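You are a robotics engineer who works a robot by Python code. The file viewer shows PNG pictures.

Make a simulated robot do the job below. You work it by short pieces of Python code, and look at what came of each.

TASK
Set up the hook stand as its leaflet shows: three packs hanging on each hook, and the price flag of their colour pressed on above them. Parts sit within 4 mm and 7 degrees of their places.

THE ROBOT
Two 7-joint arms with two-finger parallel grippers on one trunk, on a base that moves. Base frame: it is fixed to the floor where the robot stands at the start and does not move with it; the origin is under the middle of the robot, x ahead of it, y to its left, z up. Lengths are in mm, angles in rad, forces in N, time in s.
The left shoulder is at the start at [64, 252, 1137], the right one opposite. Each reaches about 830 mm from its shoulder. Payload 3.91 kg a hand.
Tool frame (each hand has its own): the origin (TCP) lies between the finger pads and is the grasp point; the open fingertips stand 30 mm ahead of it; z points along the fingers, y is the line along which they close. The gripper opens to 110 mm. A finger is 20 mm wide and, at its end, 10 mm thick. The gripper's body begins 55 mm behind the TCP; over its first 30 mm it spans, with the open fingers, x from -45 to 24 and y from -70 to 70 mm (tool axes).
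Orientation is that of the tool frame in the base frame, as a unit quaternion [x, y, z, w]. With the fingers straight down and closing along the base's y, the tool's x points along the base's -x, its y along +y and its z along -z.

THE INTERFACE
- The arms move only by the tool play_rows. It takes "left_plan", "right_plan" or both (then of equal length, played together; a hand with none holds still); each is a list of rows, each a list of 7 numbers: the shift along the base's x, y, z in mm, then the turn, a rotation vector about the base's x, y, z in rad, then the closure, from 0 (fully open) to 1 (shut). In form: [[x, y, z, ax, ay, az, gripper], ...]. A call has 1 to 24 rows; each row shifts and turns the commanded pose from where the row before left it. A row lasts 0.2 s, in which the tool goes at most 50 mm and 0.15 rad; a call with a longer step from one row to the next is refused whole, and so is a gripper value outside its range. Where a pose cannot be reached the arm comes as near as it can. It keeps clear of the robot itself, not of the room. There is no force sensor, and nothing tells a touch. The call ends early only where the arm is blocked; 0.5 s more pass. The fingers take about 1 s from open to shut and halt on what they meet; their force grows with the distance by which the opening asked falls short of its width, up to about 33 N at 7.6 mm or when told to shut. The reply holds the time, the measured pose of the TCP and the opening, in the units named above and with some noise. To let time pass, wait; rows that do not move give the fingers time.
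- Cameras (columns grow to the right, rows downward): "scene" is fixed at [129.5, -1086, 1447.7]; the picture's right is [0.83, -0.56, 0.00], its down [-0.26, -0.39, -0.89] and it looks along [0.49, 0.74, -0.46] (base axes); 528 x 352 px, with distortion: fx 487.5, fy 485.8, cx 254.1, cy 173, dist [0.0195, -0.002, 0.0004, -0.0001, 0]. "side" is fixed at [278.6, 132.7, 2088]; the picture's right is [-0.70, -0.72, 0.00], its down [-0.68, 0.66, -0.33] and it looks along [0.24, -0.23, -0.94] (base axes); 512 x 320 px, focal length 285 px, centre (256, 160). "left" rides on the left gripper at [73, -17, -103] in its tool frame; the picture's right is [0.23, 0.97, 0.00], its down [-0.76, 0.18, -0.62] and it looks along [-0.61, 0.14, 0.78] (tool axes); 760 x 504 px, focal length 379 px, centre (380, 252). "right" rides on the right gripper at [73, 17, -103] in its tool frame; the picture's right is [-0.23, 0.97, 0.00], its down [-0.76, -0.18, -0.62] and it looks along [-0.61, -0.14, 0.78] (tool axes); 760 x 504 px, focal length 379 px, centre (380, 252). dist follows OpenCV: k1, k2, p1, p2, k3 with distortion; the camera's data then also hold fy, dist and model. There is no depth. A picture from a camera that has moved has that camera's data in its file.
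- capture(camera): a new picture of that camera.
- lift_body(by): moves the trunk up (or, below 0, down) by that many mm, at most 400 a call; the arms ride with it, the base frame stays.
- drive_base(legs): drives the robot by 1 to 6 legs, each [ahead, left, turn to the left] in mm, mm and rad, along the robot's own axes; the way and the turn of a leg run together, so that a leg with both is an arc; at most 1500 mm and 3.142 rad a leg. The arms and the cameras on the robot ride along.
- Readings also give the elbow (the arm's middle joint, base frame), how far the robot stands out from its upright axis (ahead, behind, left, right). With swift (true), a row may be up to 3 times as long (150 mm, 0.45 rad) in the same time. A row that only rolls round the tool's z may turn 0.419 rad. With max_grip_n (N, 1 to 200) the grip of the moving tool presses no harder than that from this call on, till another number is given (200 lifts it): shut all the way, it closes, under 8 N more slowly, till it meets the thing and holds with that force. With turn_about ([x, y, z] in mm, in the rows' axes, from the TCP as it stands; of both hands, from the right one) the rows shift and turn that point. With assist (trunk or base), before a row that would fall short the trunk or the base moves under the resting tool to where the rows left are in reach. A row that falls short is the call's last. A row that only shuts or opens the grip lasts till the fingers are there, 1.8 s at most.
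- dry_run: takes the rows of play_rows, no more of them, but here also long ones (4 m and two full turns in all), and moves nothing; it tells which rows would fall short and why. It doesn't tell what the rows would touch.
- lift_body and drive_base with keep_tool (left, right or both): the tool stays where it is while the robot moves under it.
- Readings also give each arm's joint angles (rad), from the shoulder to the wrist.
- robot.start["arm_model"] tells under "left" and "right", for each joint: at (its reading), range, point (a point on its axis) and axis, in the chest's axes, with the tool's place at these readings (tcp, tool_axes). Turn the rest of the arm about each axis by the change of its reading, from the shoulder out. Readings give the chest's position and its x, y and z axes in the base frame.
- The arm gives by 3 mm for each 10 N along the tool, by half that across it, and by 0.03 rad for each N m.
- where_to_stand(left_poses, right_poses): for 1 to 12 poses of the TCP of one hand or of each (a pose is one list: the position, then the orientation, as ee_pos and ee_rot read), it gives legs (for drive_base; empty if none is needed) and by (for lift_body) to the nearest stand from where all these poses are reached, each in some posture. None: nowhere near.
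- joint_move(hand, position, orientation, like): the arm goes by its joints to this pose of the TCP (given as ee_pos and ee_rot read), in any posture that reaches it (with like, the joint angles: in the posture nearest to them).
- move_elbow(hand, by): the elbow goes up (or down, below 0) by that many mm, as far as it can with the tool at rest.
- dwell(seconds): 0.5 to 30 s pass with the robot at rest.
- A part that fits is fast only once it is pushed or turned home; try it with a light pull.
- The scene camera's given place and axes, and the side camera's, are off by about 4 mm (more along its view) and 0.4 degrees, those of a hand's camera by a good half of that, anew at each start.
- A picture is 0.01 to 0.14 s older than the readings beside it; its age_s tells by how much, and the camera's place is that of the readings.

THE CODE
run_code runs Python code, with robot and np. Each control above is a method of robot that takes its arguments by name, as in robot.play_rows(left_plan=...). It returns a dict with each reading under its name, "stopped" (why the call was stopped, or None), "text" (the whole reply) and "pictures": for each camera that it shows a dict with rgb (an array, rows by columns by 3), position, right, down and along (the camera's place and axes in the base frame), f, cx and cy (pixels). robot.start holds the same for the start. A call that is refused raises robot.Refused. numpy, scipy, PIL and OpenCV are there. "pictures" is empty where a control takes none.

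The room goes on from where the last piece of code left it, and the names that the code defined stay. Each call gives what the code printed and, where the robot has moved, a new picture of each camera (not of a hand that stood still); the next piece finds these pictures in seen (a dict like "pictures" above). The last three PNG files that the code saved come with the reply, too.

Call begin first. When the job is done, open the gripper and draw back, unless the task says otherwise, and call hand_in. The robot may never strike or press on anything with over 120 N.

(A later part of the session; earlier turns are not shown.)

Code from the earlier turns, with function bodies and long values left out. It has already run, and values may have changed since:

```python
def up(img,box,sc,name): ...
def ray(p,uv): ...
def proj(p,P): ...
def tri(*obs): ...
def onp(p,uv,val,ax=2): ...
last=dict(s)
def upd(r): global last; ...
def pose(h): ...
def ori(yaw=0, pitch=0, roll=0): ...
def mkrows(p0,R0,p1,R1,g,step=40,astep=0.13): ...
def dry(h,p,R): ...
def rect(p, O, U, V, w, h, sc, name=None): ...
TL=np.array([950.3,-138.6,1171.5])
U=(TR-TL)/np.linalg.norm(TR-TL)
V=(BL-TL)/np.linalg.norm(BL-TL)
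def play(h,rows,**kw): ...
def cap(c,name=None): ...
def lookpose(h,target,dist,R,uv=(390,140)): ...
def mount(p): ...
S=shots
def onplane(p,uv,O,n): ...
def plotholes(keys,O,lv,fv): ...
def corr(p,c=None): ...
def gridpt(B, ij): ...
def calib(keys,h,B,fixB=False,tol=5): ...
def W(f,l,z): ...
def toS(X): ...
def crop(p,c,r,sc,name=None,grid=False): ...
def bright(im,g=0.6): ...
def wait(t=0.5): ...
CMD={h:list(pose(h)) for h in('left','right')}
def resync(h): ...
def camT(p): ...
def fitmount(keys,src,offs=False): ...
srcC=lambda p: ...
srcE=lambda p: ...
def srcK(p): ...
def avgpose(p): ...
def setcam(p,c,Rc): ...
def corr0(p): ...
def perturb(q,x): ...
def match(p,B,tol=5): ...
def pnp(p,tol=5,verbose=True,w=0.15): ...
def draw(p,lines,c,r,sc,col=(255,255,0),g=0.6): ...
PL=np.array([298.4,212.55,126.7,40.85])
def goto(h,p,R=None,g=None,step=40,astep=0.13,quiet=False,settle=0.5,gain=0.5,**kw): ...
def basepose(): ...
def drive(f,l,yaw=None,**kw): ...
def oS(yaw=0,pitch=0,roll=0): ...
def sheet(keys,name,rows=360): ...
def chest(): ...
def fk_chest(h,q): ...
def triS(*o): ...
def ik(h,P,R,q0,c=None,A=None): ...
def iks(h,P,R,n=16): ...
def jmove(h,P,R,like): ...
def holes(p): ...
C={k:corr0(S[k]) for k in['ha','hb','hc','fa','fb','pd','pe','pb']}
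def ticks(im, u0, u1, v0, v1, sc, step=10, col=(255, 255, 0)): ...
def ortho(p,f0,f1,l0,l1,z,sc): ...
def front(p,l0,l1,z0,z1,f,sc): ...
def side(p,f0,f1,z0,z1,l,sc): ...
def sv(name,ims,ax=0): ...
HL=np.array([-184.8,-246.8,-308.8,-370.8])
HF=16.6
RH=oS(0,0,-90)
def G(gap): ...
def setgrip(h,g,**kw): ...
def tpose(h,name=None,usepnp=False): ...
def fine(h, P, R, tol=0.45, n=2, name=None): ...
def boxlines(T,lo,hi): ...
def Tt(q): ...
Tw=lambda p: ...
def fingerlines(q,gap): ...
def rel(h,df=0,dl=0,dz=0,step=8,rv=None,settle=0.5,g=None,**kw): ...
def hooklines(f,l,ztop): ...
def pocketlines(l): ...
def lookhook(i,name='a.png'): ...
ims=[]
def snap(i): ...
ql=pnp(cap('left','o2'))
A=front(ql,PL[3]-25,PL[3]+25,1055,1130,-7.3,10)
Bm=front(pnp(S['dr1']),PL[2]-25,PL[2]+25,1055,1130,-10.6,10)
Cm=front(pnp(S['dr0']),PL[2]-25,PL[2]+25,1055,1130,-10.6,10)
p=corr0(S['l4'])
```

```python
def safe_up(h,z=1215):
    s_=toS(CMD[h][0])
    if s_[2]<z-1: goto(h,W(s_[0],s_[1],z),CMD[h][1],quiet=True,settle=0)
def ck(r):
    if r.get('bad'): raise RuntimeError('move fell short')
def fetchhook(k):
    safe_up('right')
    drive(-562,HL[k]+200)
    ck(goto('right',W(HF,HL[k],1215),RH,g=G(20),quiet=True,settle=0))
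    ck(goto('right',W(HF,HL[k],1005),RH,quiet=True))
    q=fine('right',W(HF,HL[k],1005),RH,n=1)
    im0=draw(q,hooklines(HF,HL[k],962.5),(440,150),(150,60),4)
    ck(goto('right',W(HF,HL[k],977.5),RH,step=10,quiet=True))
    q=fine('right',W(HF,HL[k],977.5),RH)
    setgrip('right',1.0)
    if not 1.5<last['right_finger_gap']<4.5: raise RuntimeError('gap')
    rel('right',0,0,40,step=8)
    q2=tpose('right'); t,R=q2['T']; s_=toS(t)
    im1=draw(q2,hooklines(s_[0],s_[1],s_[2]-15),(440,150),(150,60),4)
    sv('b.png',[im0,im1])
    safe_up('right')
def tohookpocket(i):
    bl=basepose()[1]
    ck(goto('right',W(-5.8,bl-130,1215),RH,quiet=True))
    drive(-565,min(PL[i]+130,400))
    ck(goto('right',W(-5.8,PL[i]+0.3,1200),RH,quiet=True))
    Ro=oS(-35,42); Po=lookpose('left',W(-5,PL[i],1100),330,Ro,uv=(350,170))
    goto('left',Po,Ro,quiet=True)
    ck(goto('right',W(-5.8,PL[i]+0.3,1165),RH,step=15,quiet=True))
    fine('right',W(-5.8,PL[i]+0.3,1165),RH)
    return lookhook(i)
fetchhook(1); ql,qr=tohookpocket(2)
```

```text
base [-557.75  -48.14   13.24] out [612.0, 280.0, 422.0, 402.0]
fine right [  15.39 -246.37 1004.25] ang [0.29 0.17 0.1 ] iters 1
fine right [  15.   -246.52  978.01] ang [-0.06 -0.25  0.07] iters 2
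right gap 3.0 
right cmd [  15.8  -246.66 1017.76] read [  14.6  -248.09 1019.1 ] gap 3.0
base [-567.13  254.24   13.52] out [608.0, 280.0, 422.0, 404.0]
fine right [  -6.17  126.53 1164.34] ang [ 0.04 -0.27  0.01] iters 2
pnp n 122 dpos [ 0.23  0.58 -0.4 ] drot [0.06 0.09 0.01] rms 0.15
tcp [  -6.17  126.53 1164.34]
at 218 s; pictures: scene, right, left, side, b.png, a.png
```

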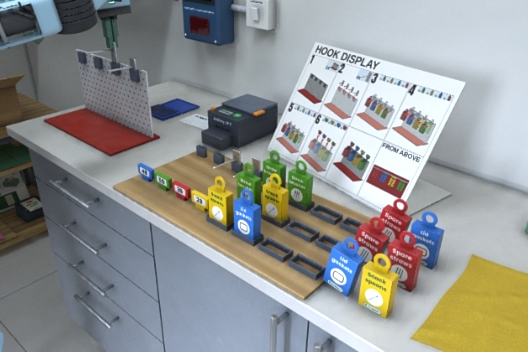

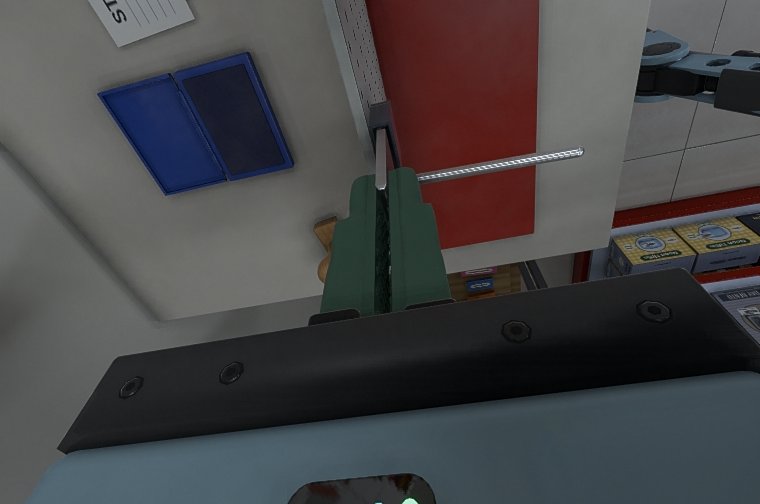

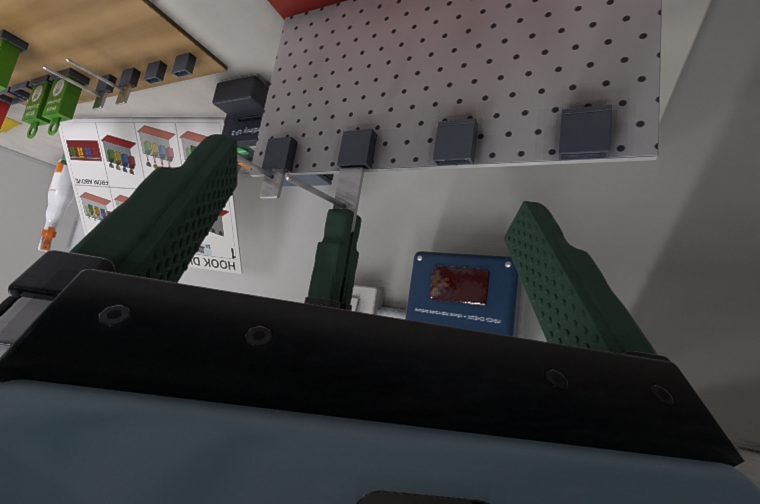

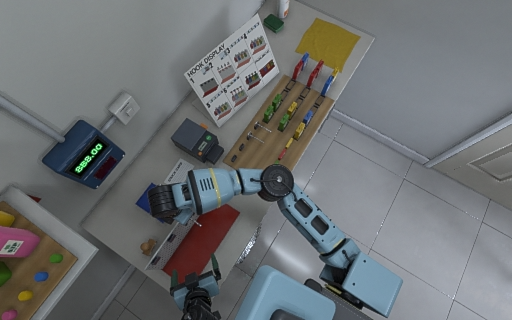

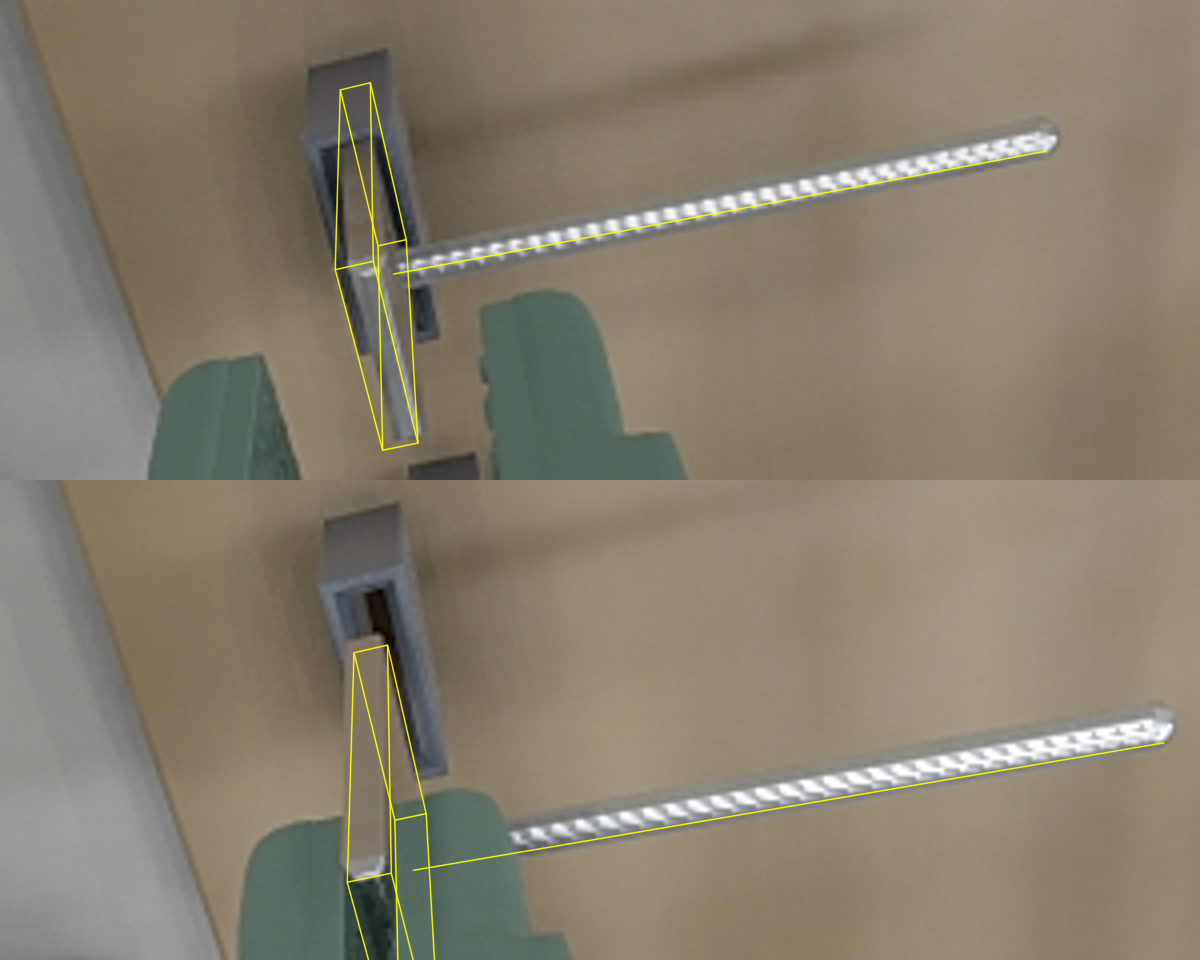

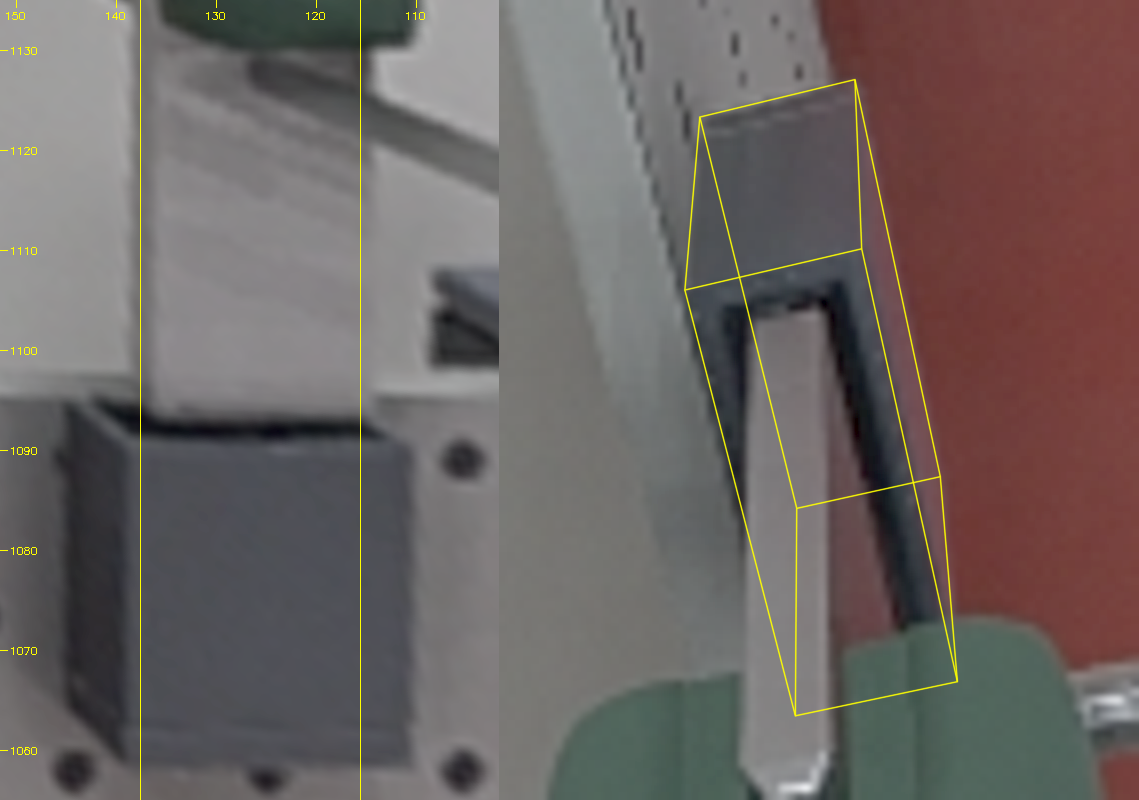

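```python
def inserthook(i,df,dl):
    rel('right',df,dl,0)
    rel('right',0,0,-8,step=3)
    lag=toS(last['right_ee_pos'])[2]-toS(CMD['right'][0])[2]
    if lag>3: raise RuntimeError('blocked at mouth')
    rel('right',0,0,-14,step=4)
    lag=toS(last['right_ee_pos'])[2]-toS(CMD['right'][0])[2]
    if lag>3: raise RuntimeError('blocked inside')
    z=toS(CMD['right'][0])[2]
    rel('right',0,0,1129-z,step=3)
    im=[snap(i)]
    z2=toS(last['right_ee_pos'])[2]
    if z2>1137.5: raise RuntimeError('not down')
    rel('right',0,0,z2-1129-1,step=3)
    setgrip('right',G(16))
    rel('right',0,0,40,step=10)
    im.append(snap(i)); sv('c.png',im,1)
inserthook(2,0.2,1.4)
fetchhook(2); ql,qr=tohookpocket(1)
```

```text
right cmd [  -5.78  128.17 1164.67] read [  -4.83  127.36 1164.4 ] gap 3.0
right cmd [  -5.78  128.17 1156.67] read [  -6.64  128.4  1156.7 ] gap 3.0
right cmd [  -5.78  128.17 1142.67] read [  -6.19  127.27 1141.7 ] gap 3.0
right cmd [  -5.78  128.17 1129.  ] read [  -7.42  128.58 1133.4 ] gap 3.0
right cmd [  -5.78  128.17 1132.4 ] read [  -7.35  128.88 1133.5 ] gap 3.0
right gap 15.8 
right cmd [  -5.78  128.17 1172.4 ] read [  -5.84  127.9  1171.6 ] gap 15.6
base [-561.01 -109.74   13.98] out [614.0, 280.0, 425.0, 399.0]
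fine right [  16.61 -307.88 1004.52] ang [ 0.16  0.03 -0.04] iters 1
fine right [  15.04 -308.84  977.67] ang [ 0.28 -0.01  0.04] iters 2
right gap 3.2 
right cmd [  15.82 -308.82 1017.59] read [  13.98 -309.39 1017.2 ] gap 3.2
base [-562.04  339.66   13.52] out [611.0, 280.0, 425.0, 406.0]
fine right [  -5.45  212.73 1163.71] ang [-0.23  0.09 -0.28] iters 2
pnp n 135 dpos [-0.39 -0.38  0.52] drot [ 0.08  0.03 -0.01] rms 0.08
tcp [  -5.45  212.73 1163.71]
at 257 s; pictures: scene, right, left, side, c.png, b.png, a.png
```

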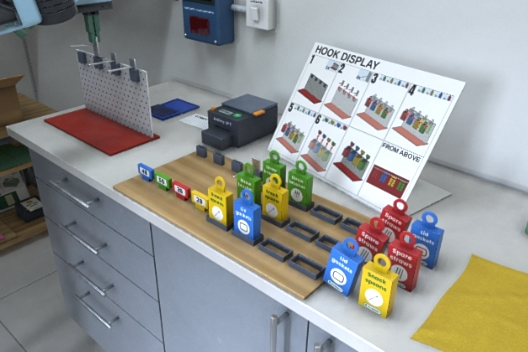

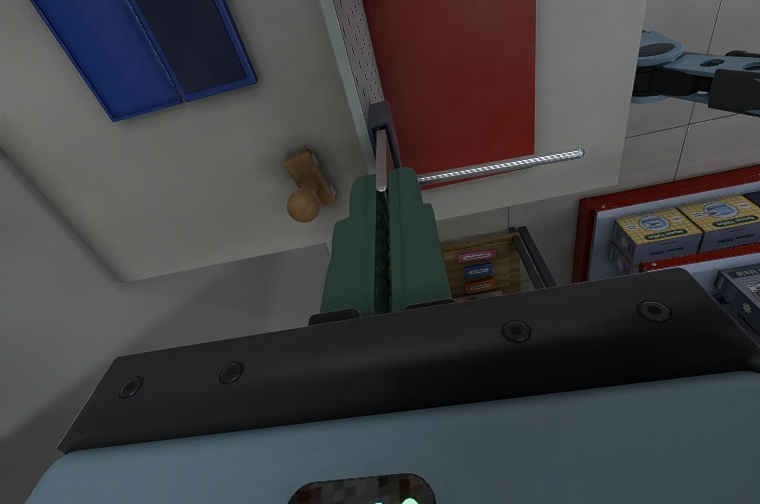

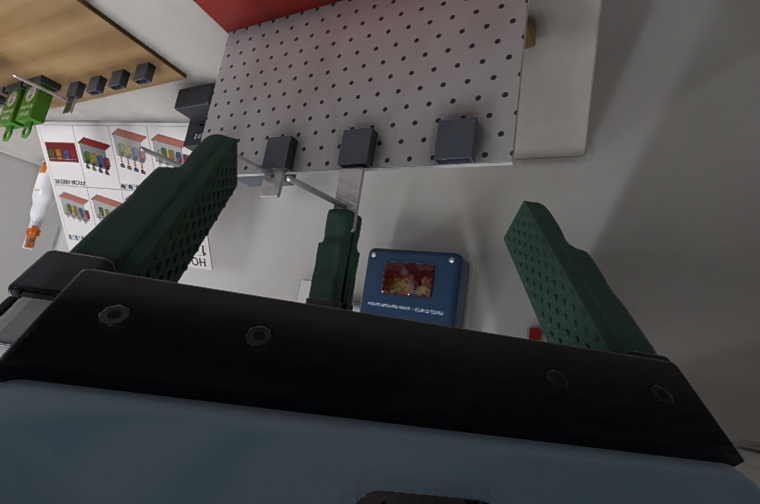

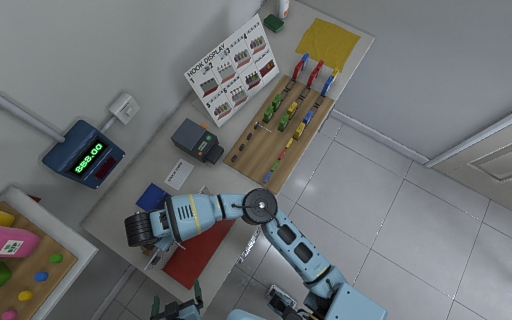

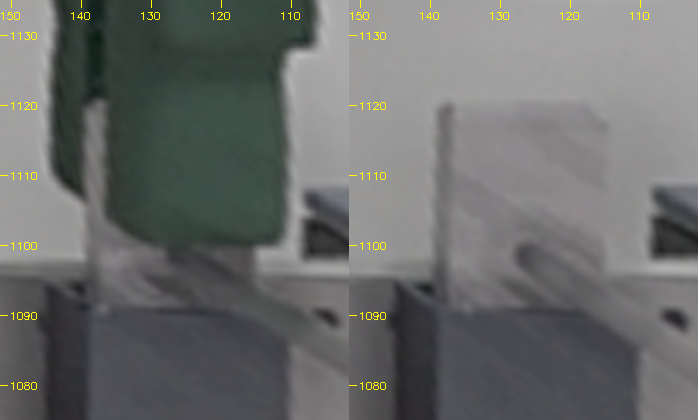

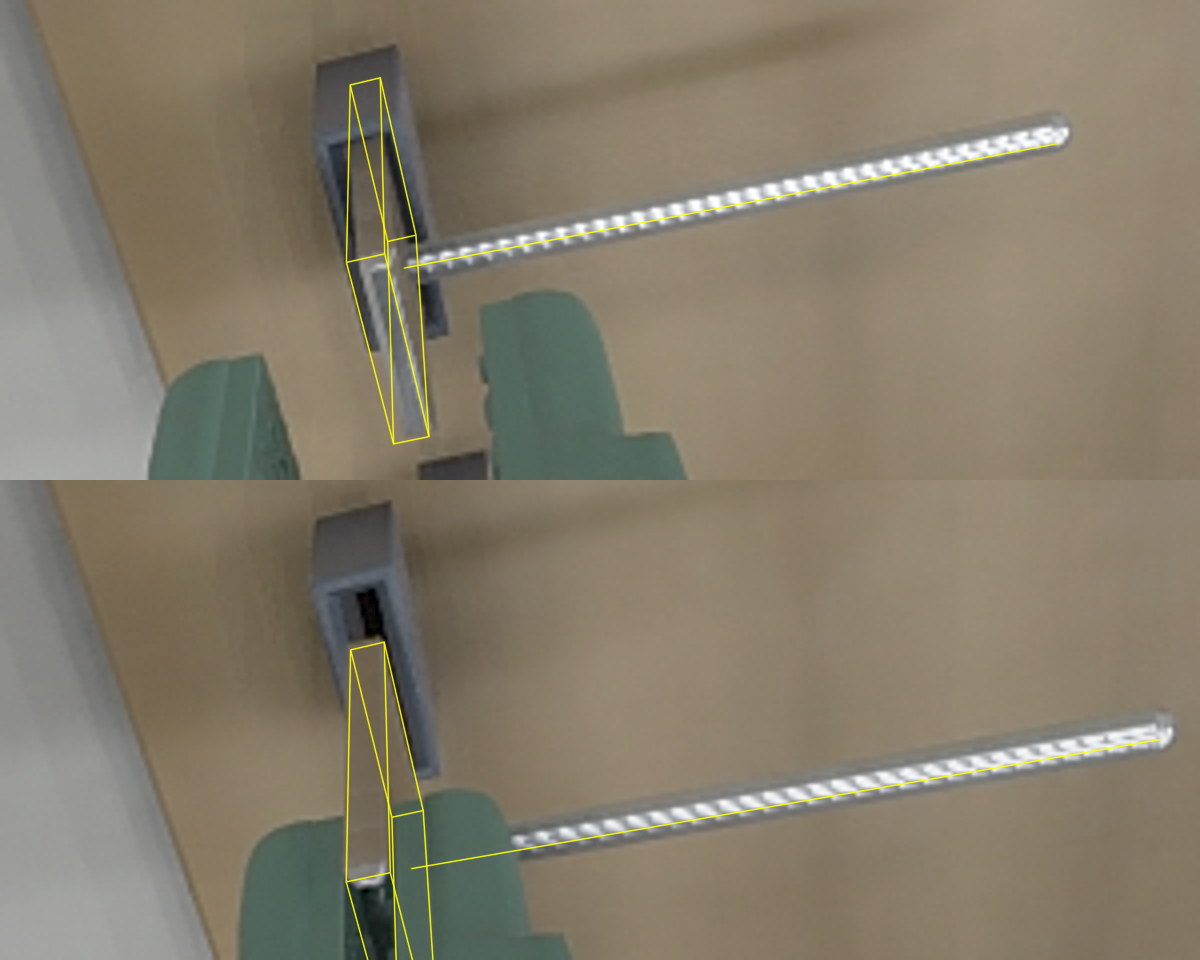

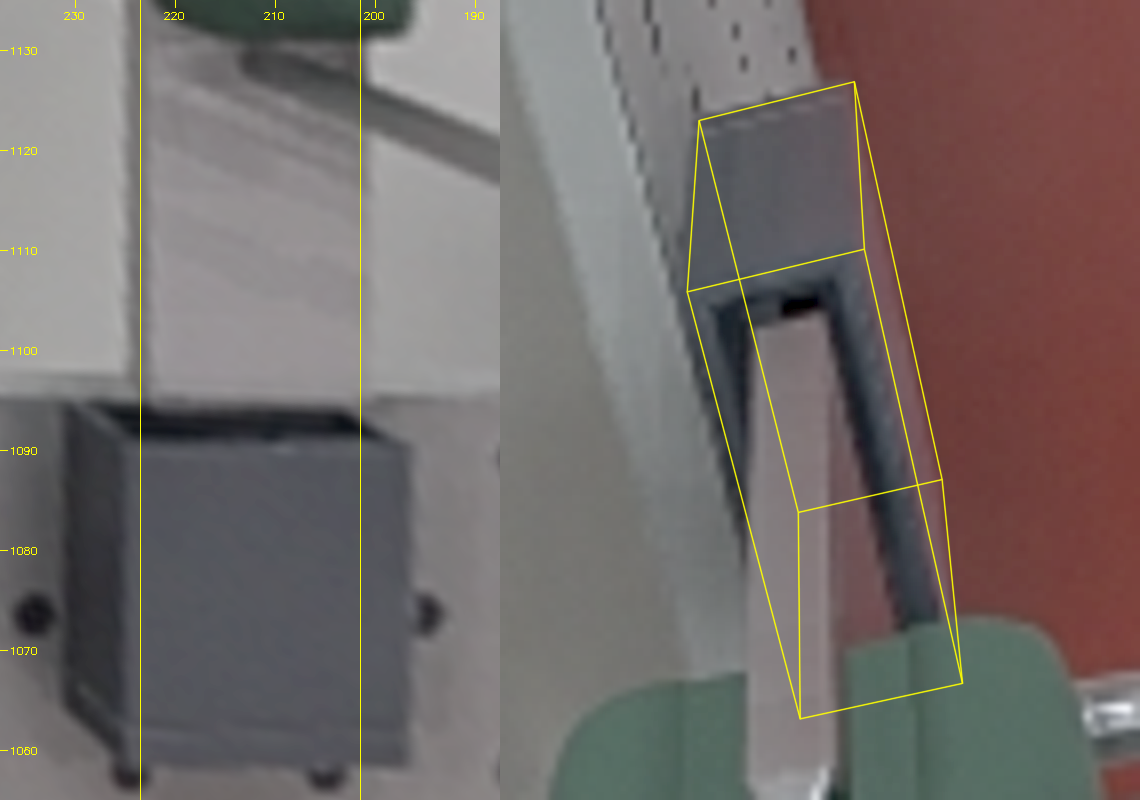

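```python
inserthook(1,0.7,0.5)
fetchhook(3); ql,qr=tohookpocket(0)
```

```text
right cmd [  -4.93  213.29 1164.36] read [  -4.34  213.76 1166.2 ] gap 3.2
right cmd [  -4.93  213.29 1156.36] read [  -5.    214.43 1156.8 ] gap 3.2
right cmd [  -4.93  213.29 1142.36] read [  -6.63  214.51 1143.4 ] gap 3.2
right cmd [  -4.93  213.29 1129.  ] read [  -5.35  213.38 1135.1 ] gap 3.2
right cmd [  -4.93  213.29 1134.1 ] read [  -5.33  213.48 1135.3 ] gap 3.2
right gap 15.6 
right cmd [  -4.93  213.29 1174.1 ] read [  -5.07  213.73 1174.8 ] gap 15.6
base [-564.14 -170.34   13.35] out [611.0, 280.0, 421.0, 402.0]
fine right [  18.16 -370.08 1005.8 ] ang [0.08 0.08 0.01] iters 1
fine right [  16.49 -370.69  977.28] ang [-0.26 -0.39  0.02] iters 2
right gap 2.9 
right cmd [  16.55 -370.74 1017.39] read [  15.55 -371.42 1017.4 ] gap 2.9
base [-568.37  395.     14.15] out [610.0, 280.0, 422.0, 404.0]
fine right [  -4.74  296.96 1165.43] ang [0.15 0.08 0.08] iters 2
pnp n 139 dpos [-0.82  0.11  0.17] drot [ 0.09 -0.02 -0.03] rms 0.04
tcp [  -4.74  296.96 1165.43]
at 300 s; pictures: scene, right, left, side, c.png, b.png, a.png
```

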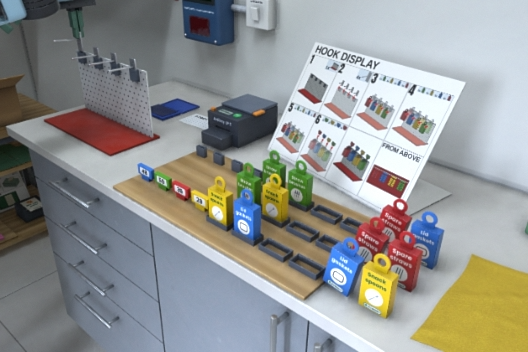

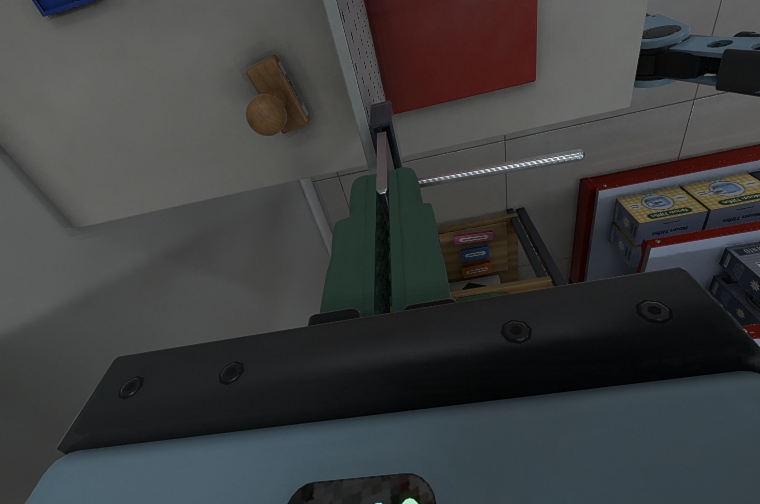

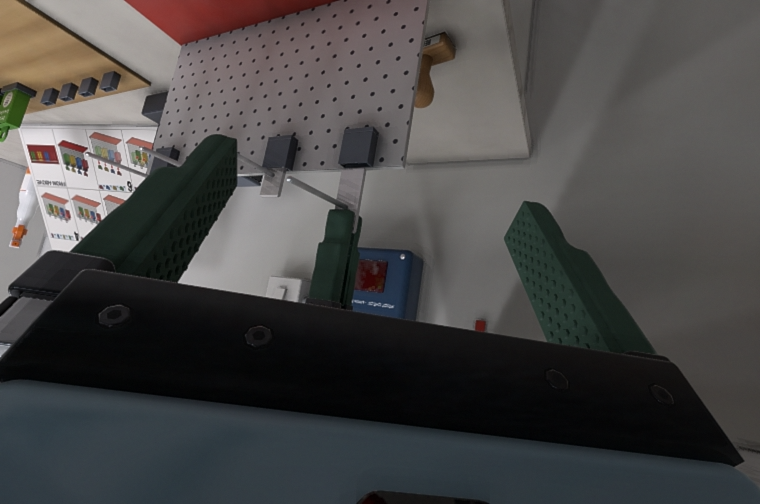

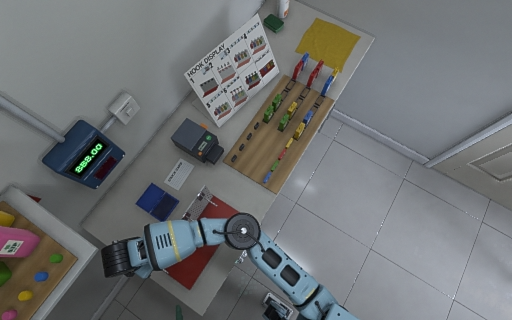

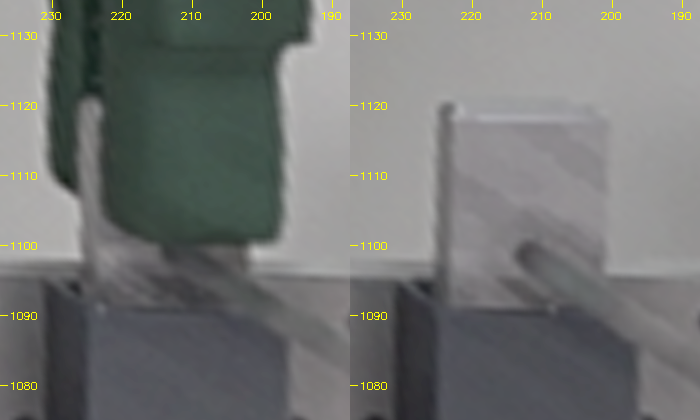

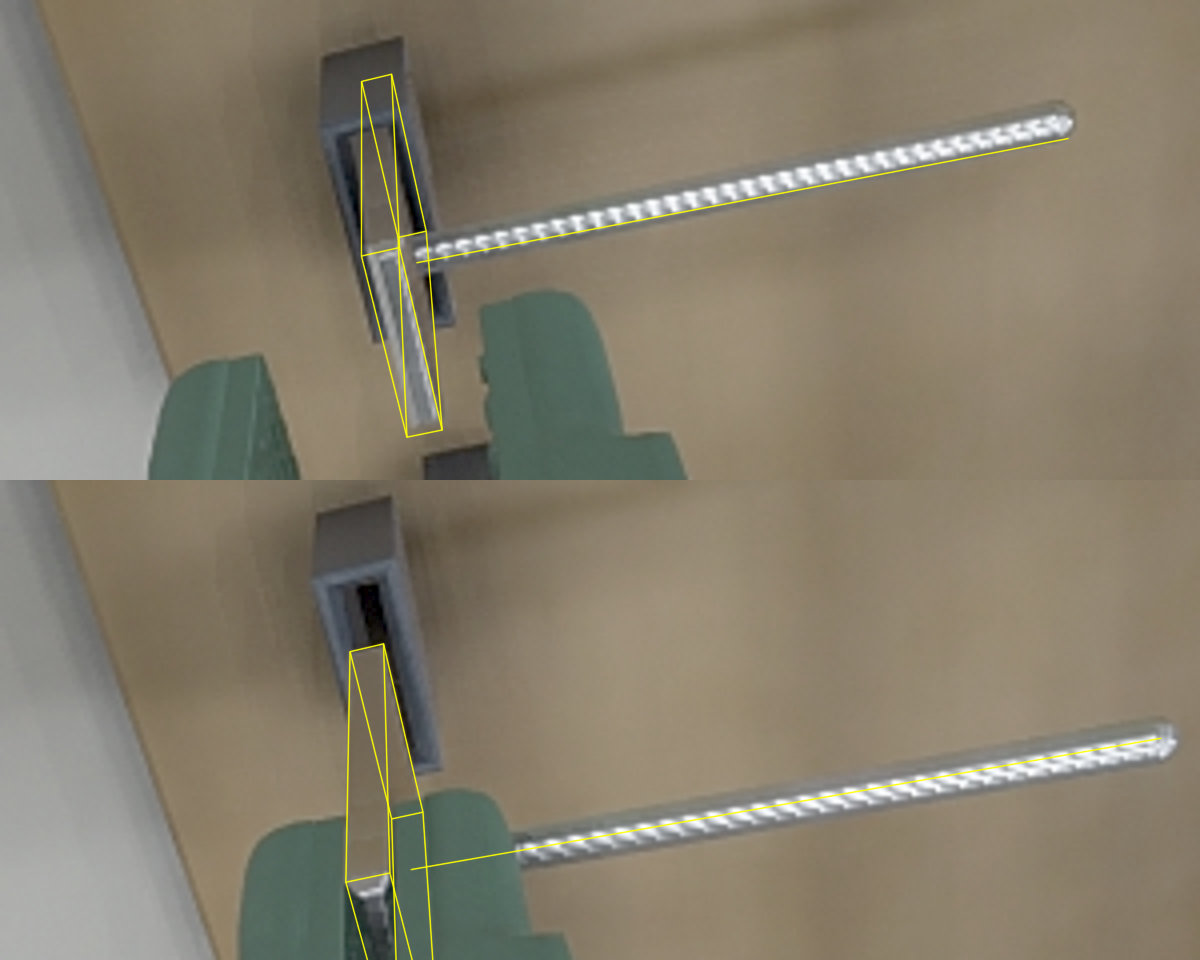

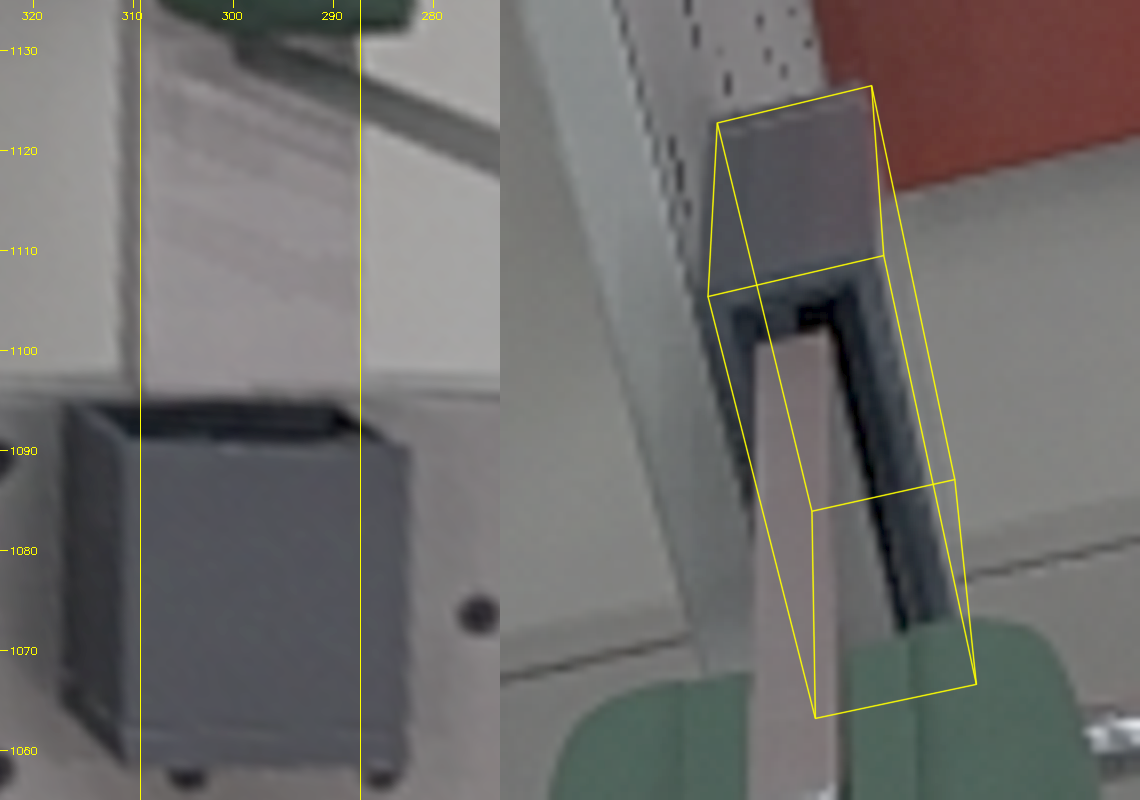

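```python
inserthook(0,-0.3,0.2)
safe_up('right')
goto('right',W(-100,150,1215),RH,quiet=True,settle=0)
goto('left',W(-170,480,1200),oS(-35,42),quiet=True)
drive(-565,330)
goto('right',W(-150,120,1200),oS(0,15),g=0.0,quiet=True)
R1=pnp(cap('right','rod1'))
goto('right',W(-190,130,1130),oS(10,35),quiet=True)
R2=pnp(cap('right','rod2'))
goto('right',W(-180,30,1200),oS(0,15),quiet=True)
Ro=oS(-55,42); Po=lookpose('left',W(-50,220,1100),340,Ro,uv=(370,170)); print(toS(Po))
goto('left',Po,Ro,quiet=True)
R3=pnp(cap('left','rod3'))
sheet(['rod1','rod2','rod3'],'a.png',330)
```

```text
right cmd [  -5.04  297.16 1165.43] read [  -5.49  296.24 1164.5 ] gap 2.9
right cmd [  -5.04  297.16 1157.43] read [  -6.66  298.26 1157.5 ] gap 2.9
right cmd [  -5.04  297.16 1143.43] read [  -6.43  297.49 1143.5 ] gap 2.9
right cmd [  -5.04  297.16 1129.  ] read [  -6.04  298.73 1134.  ] gap 2.9
right cmd [  -5.04  297.16 1133.  ] read [  -5.7   298.86 1134.1 ] gap 2.9
right gap 15.8 
right cmd [  -5.04  297.16 1173.  ] read [  -7.48  297.84 1172.5 ] gap 15.9
base [-558.49  332.04   13.92] out [519.0, 280.0, 527.0, 539.0]
pnp n 123 dpos [ 0.46 -0.17 -0.8 ] drot [-0.02 -0.01 -0.06] rms 0.12
!! resync right [ 5.41 -1.07  6.2 ] 2.3081245409105455
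pnp n 130 dpos [-0.27  0.39 -0.03] drot [ 0.03  0.01 -0.05] rms 0.12
[-168.08  371.82 1197.49]
pnp n 116 dpos [-0.19  1.15  0.34] drot [0.07 0.06 0.06] rms 0.06
at 324 s; pictures: scene, right, left, side, c.png, a.png
```

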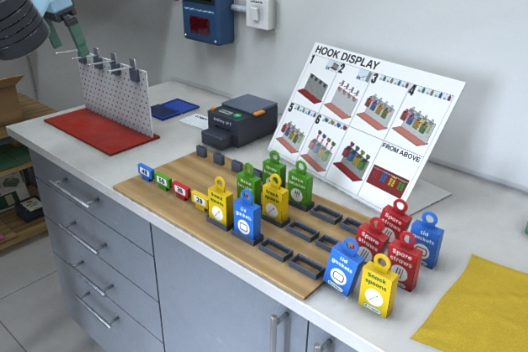

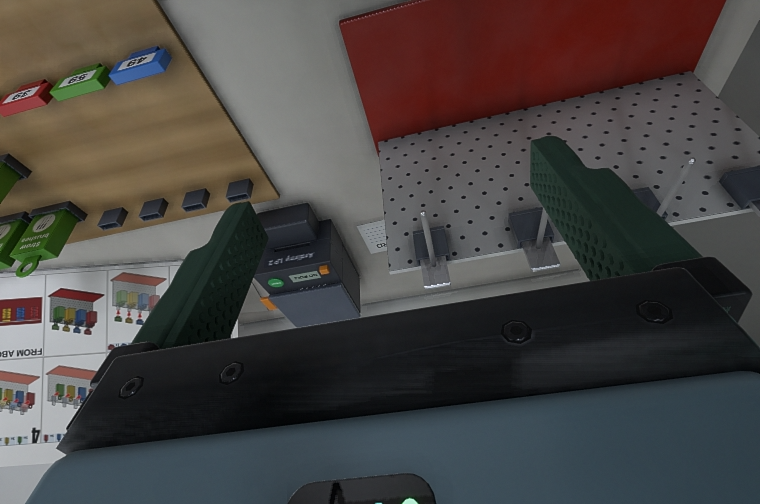

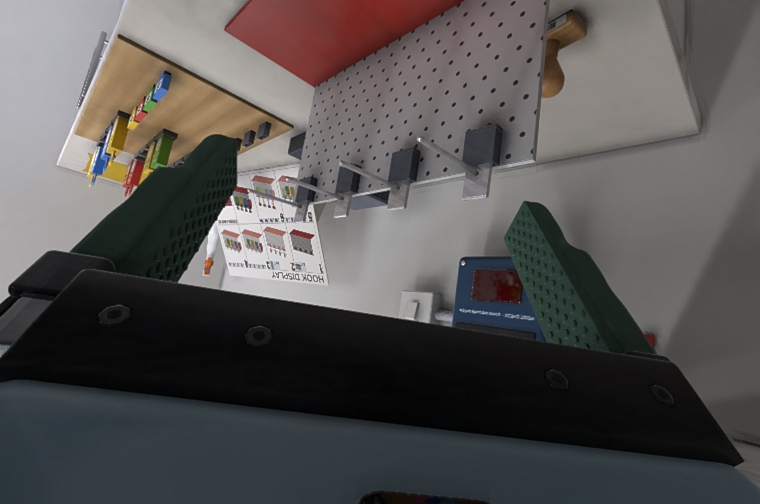

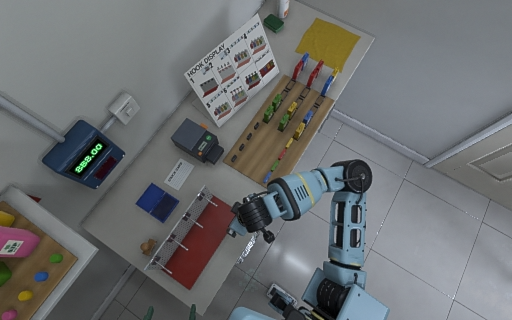

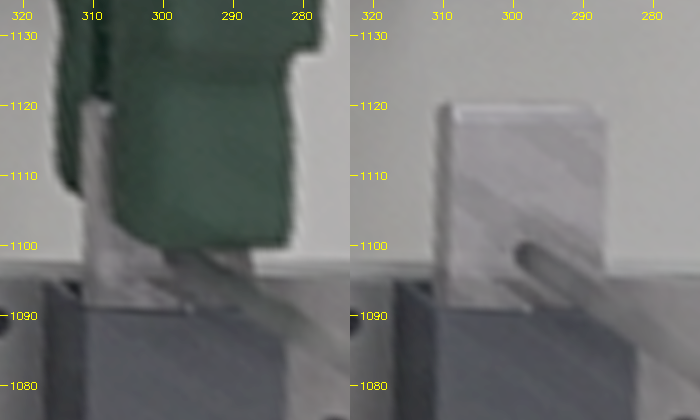

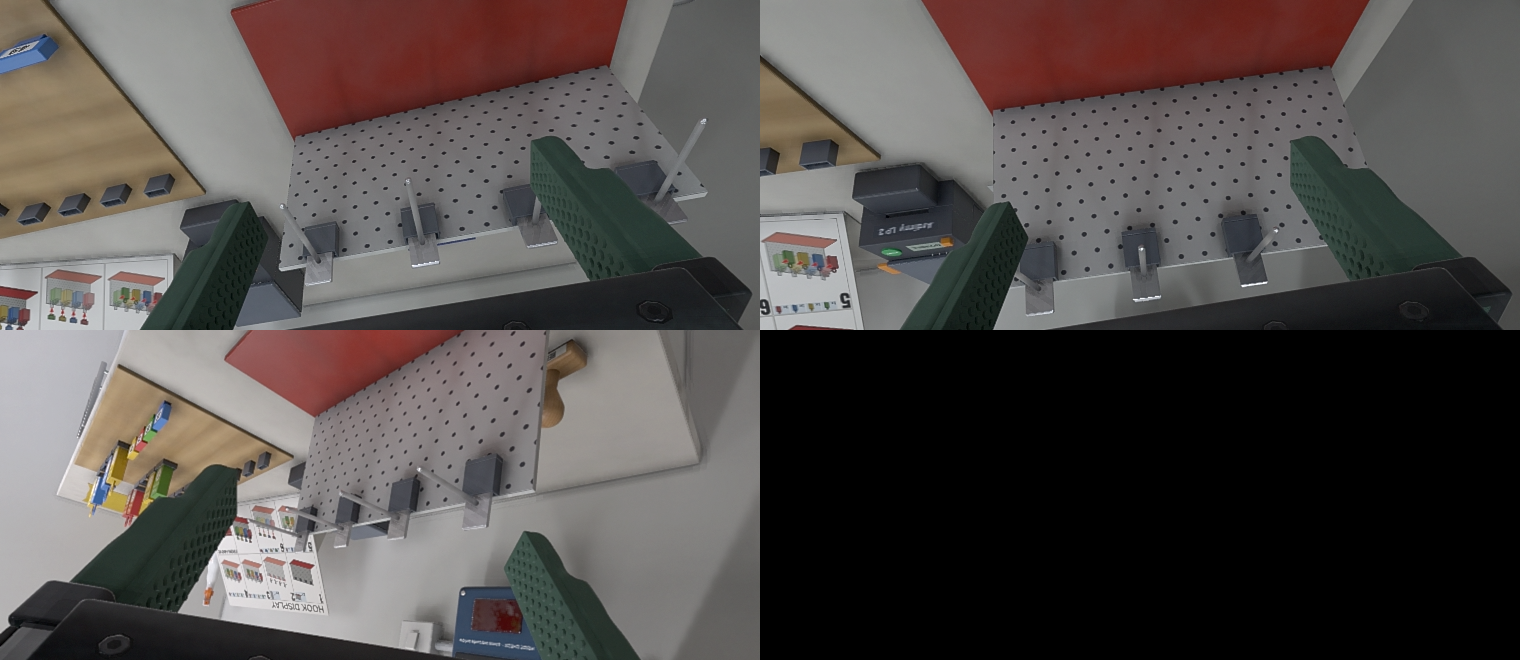

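```python
R4=pnp(cap('right','rod4'))
print(triS((R1,(283.5,207)),(R4,(423,214)),(R3,(249,190))))
print(triS((R1,(408,181)),(R2,(381,248.5)),(R3,(288,179))))
print(triS((R2,(516,230)),(R4,(692,161)),(R3,(341,162))))
print(triS((R1,(703,121)),(R3,(419,139))))
sv('a.png',[side(R3,-95,10,1075,1130,PL[i],6) for i in range(4)])
sv('b.png',[front(C['pd'],-545,-405,895,1020,-10,7),front(C['pb'],-815,-690,895,1020,-6,7)],1)
```

```text
pnp n 113 dpos [ 0.42  0.45 -0.4 ] drot [ 0.01  0.07 -0.08] rms 0.22
(array([ -78.45,   41.05, 1101.97]), np.float64(0.8))
(array([ -78.27,  126.71, 1101.84]), np.float64(0.4))
(array([ -78.88,  213.21, 1101.81]), np.float64(0.3))
(array([ -79.3 ,  298.32, 1102.31]), np.float64(0.1))
at 324 s; pictures: a.png, b.png
```

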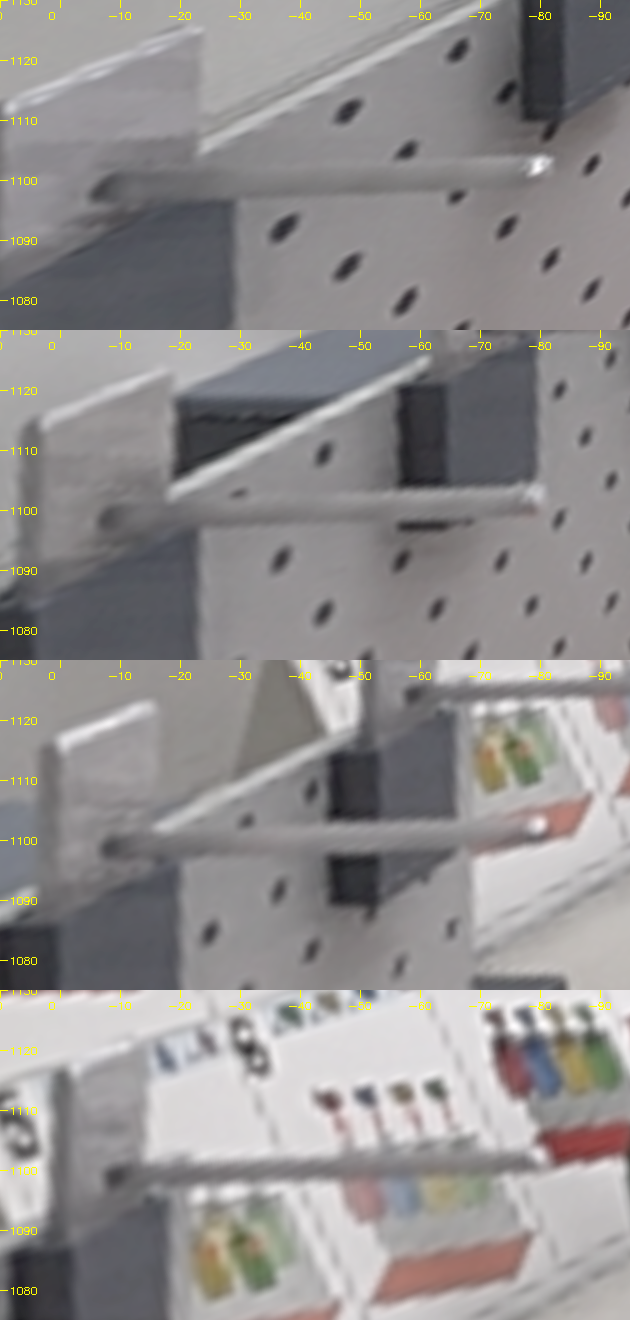

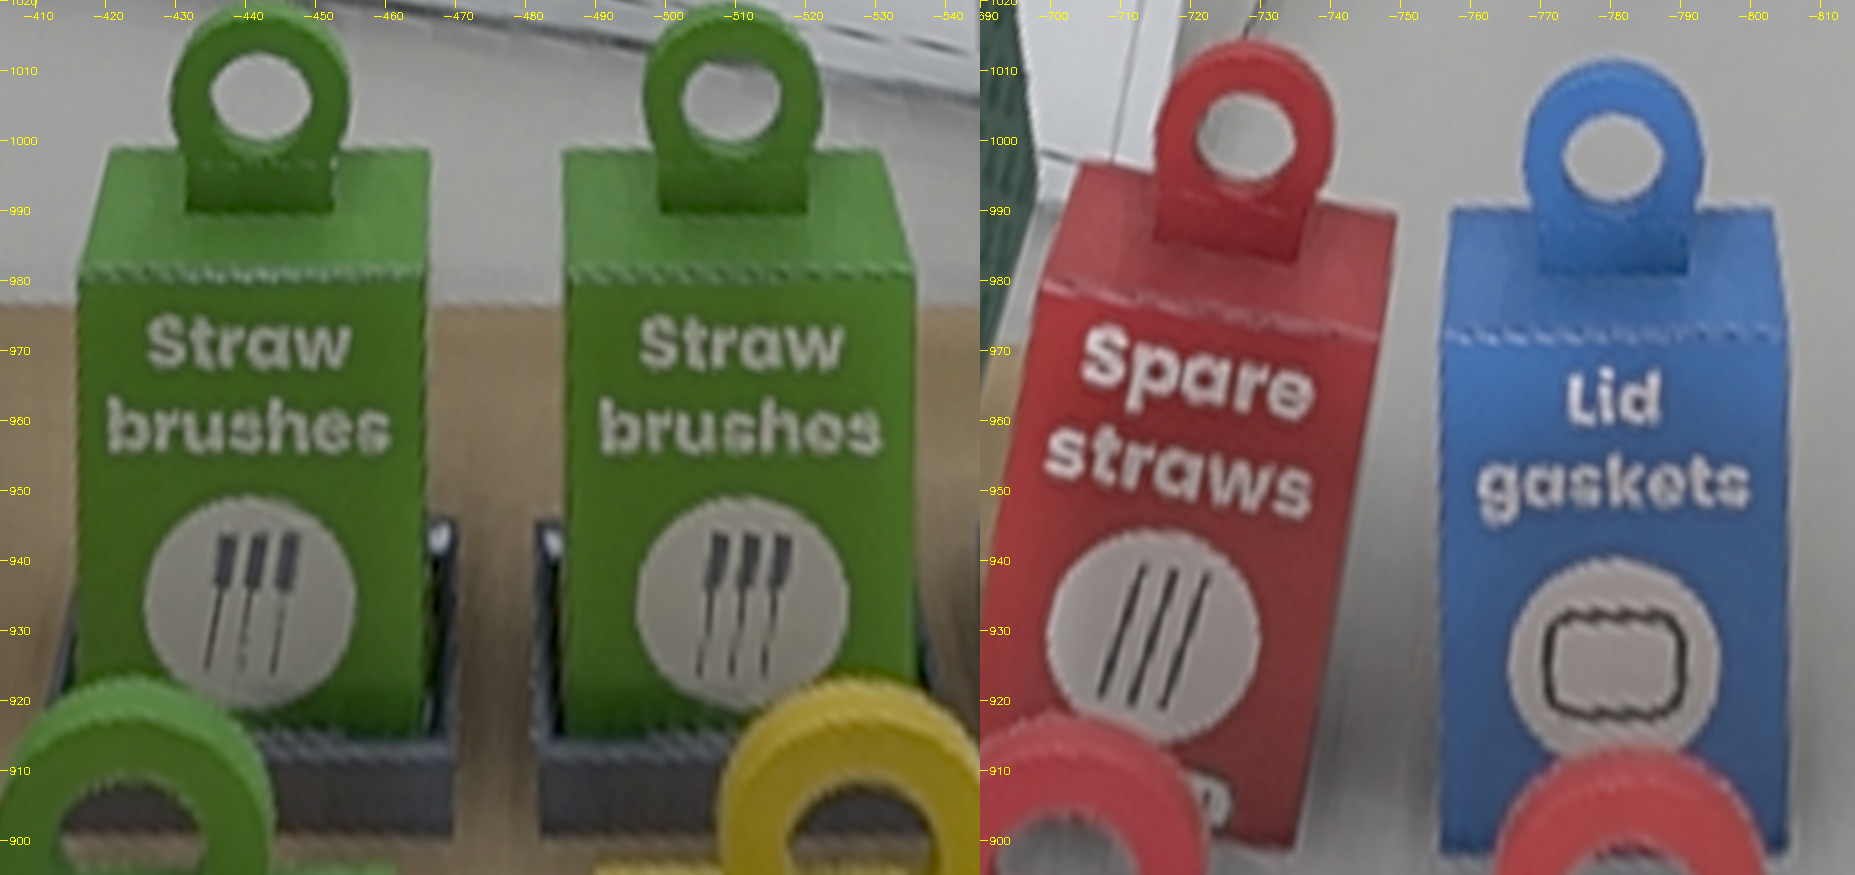

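```python
def rodz(f): return 1098.6+(-8-f)*(3.2/71)
goto('right',W(-150,basepose()[1]-230,1200),oS(0,0),quiet=True)
drive(-565,-400)
vs=[('qa',W(-130,-475,1110),oS(0,0)),('qb',W(-20,-475,1110),oS(0,-5)),('qc',W(-10,-750,1110),oS(0,-5)),('qd',W(-130,-750,1110),oS(0,0)),('qe',W(-220,-750,1080),oS(5,20)),('qf',W(-90,-760,1110),oS(0,0,75)),('qg',W(-90,-470,1110),oS(0,0,-75))]
for nm,P,R in vs:
    t=dry('right',P,R)
    if 'every row' in t:
        goto('right',P,R,quiet=True); C[nm]=corr0(cap('right',nm))
    else: print(nm,t)
goto('right',W(-130,-560,1160),oS(0,0))
sheet(['qa','qb','qc','qd','qe','qf','qg'],'a.png',340)
```

```text
base [-572.07 -395.15   13.18] out [463.0, 280.0, 508.0, 551.0]
right at S [-129.68 -559.75 1161.2 ] err [0.32 0.25 1.2 ] ang [ 0.04 -0.34  0.14] gap 110.2
at 353 s; pictures: scene, right, left, side, a.png
```

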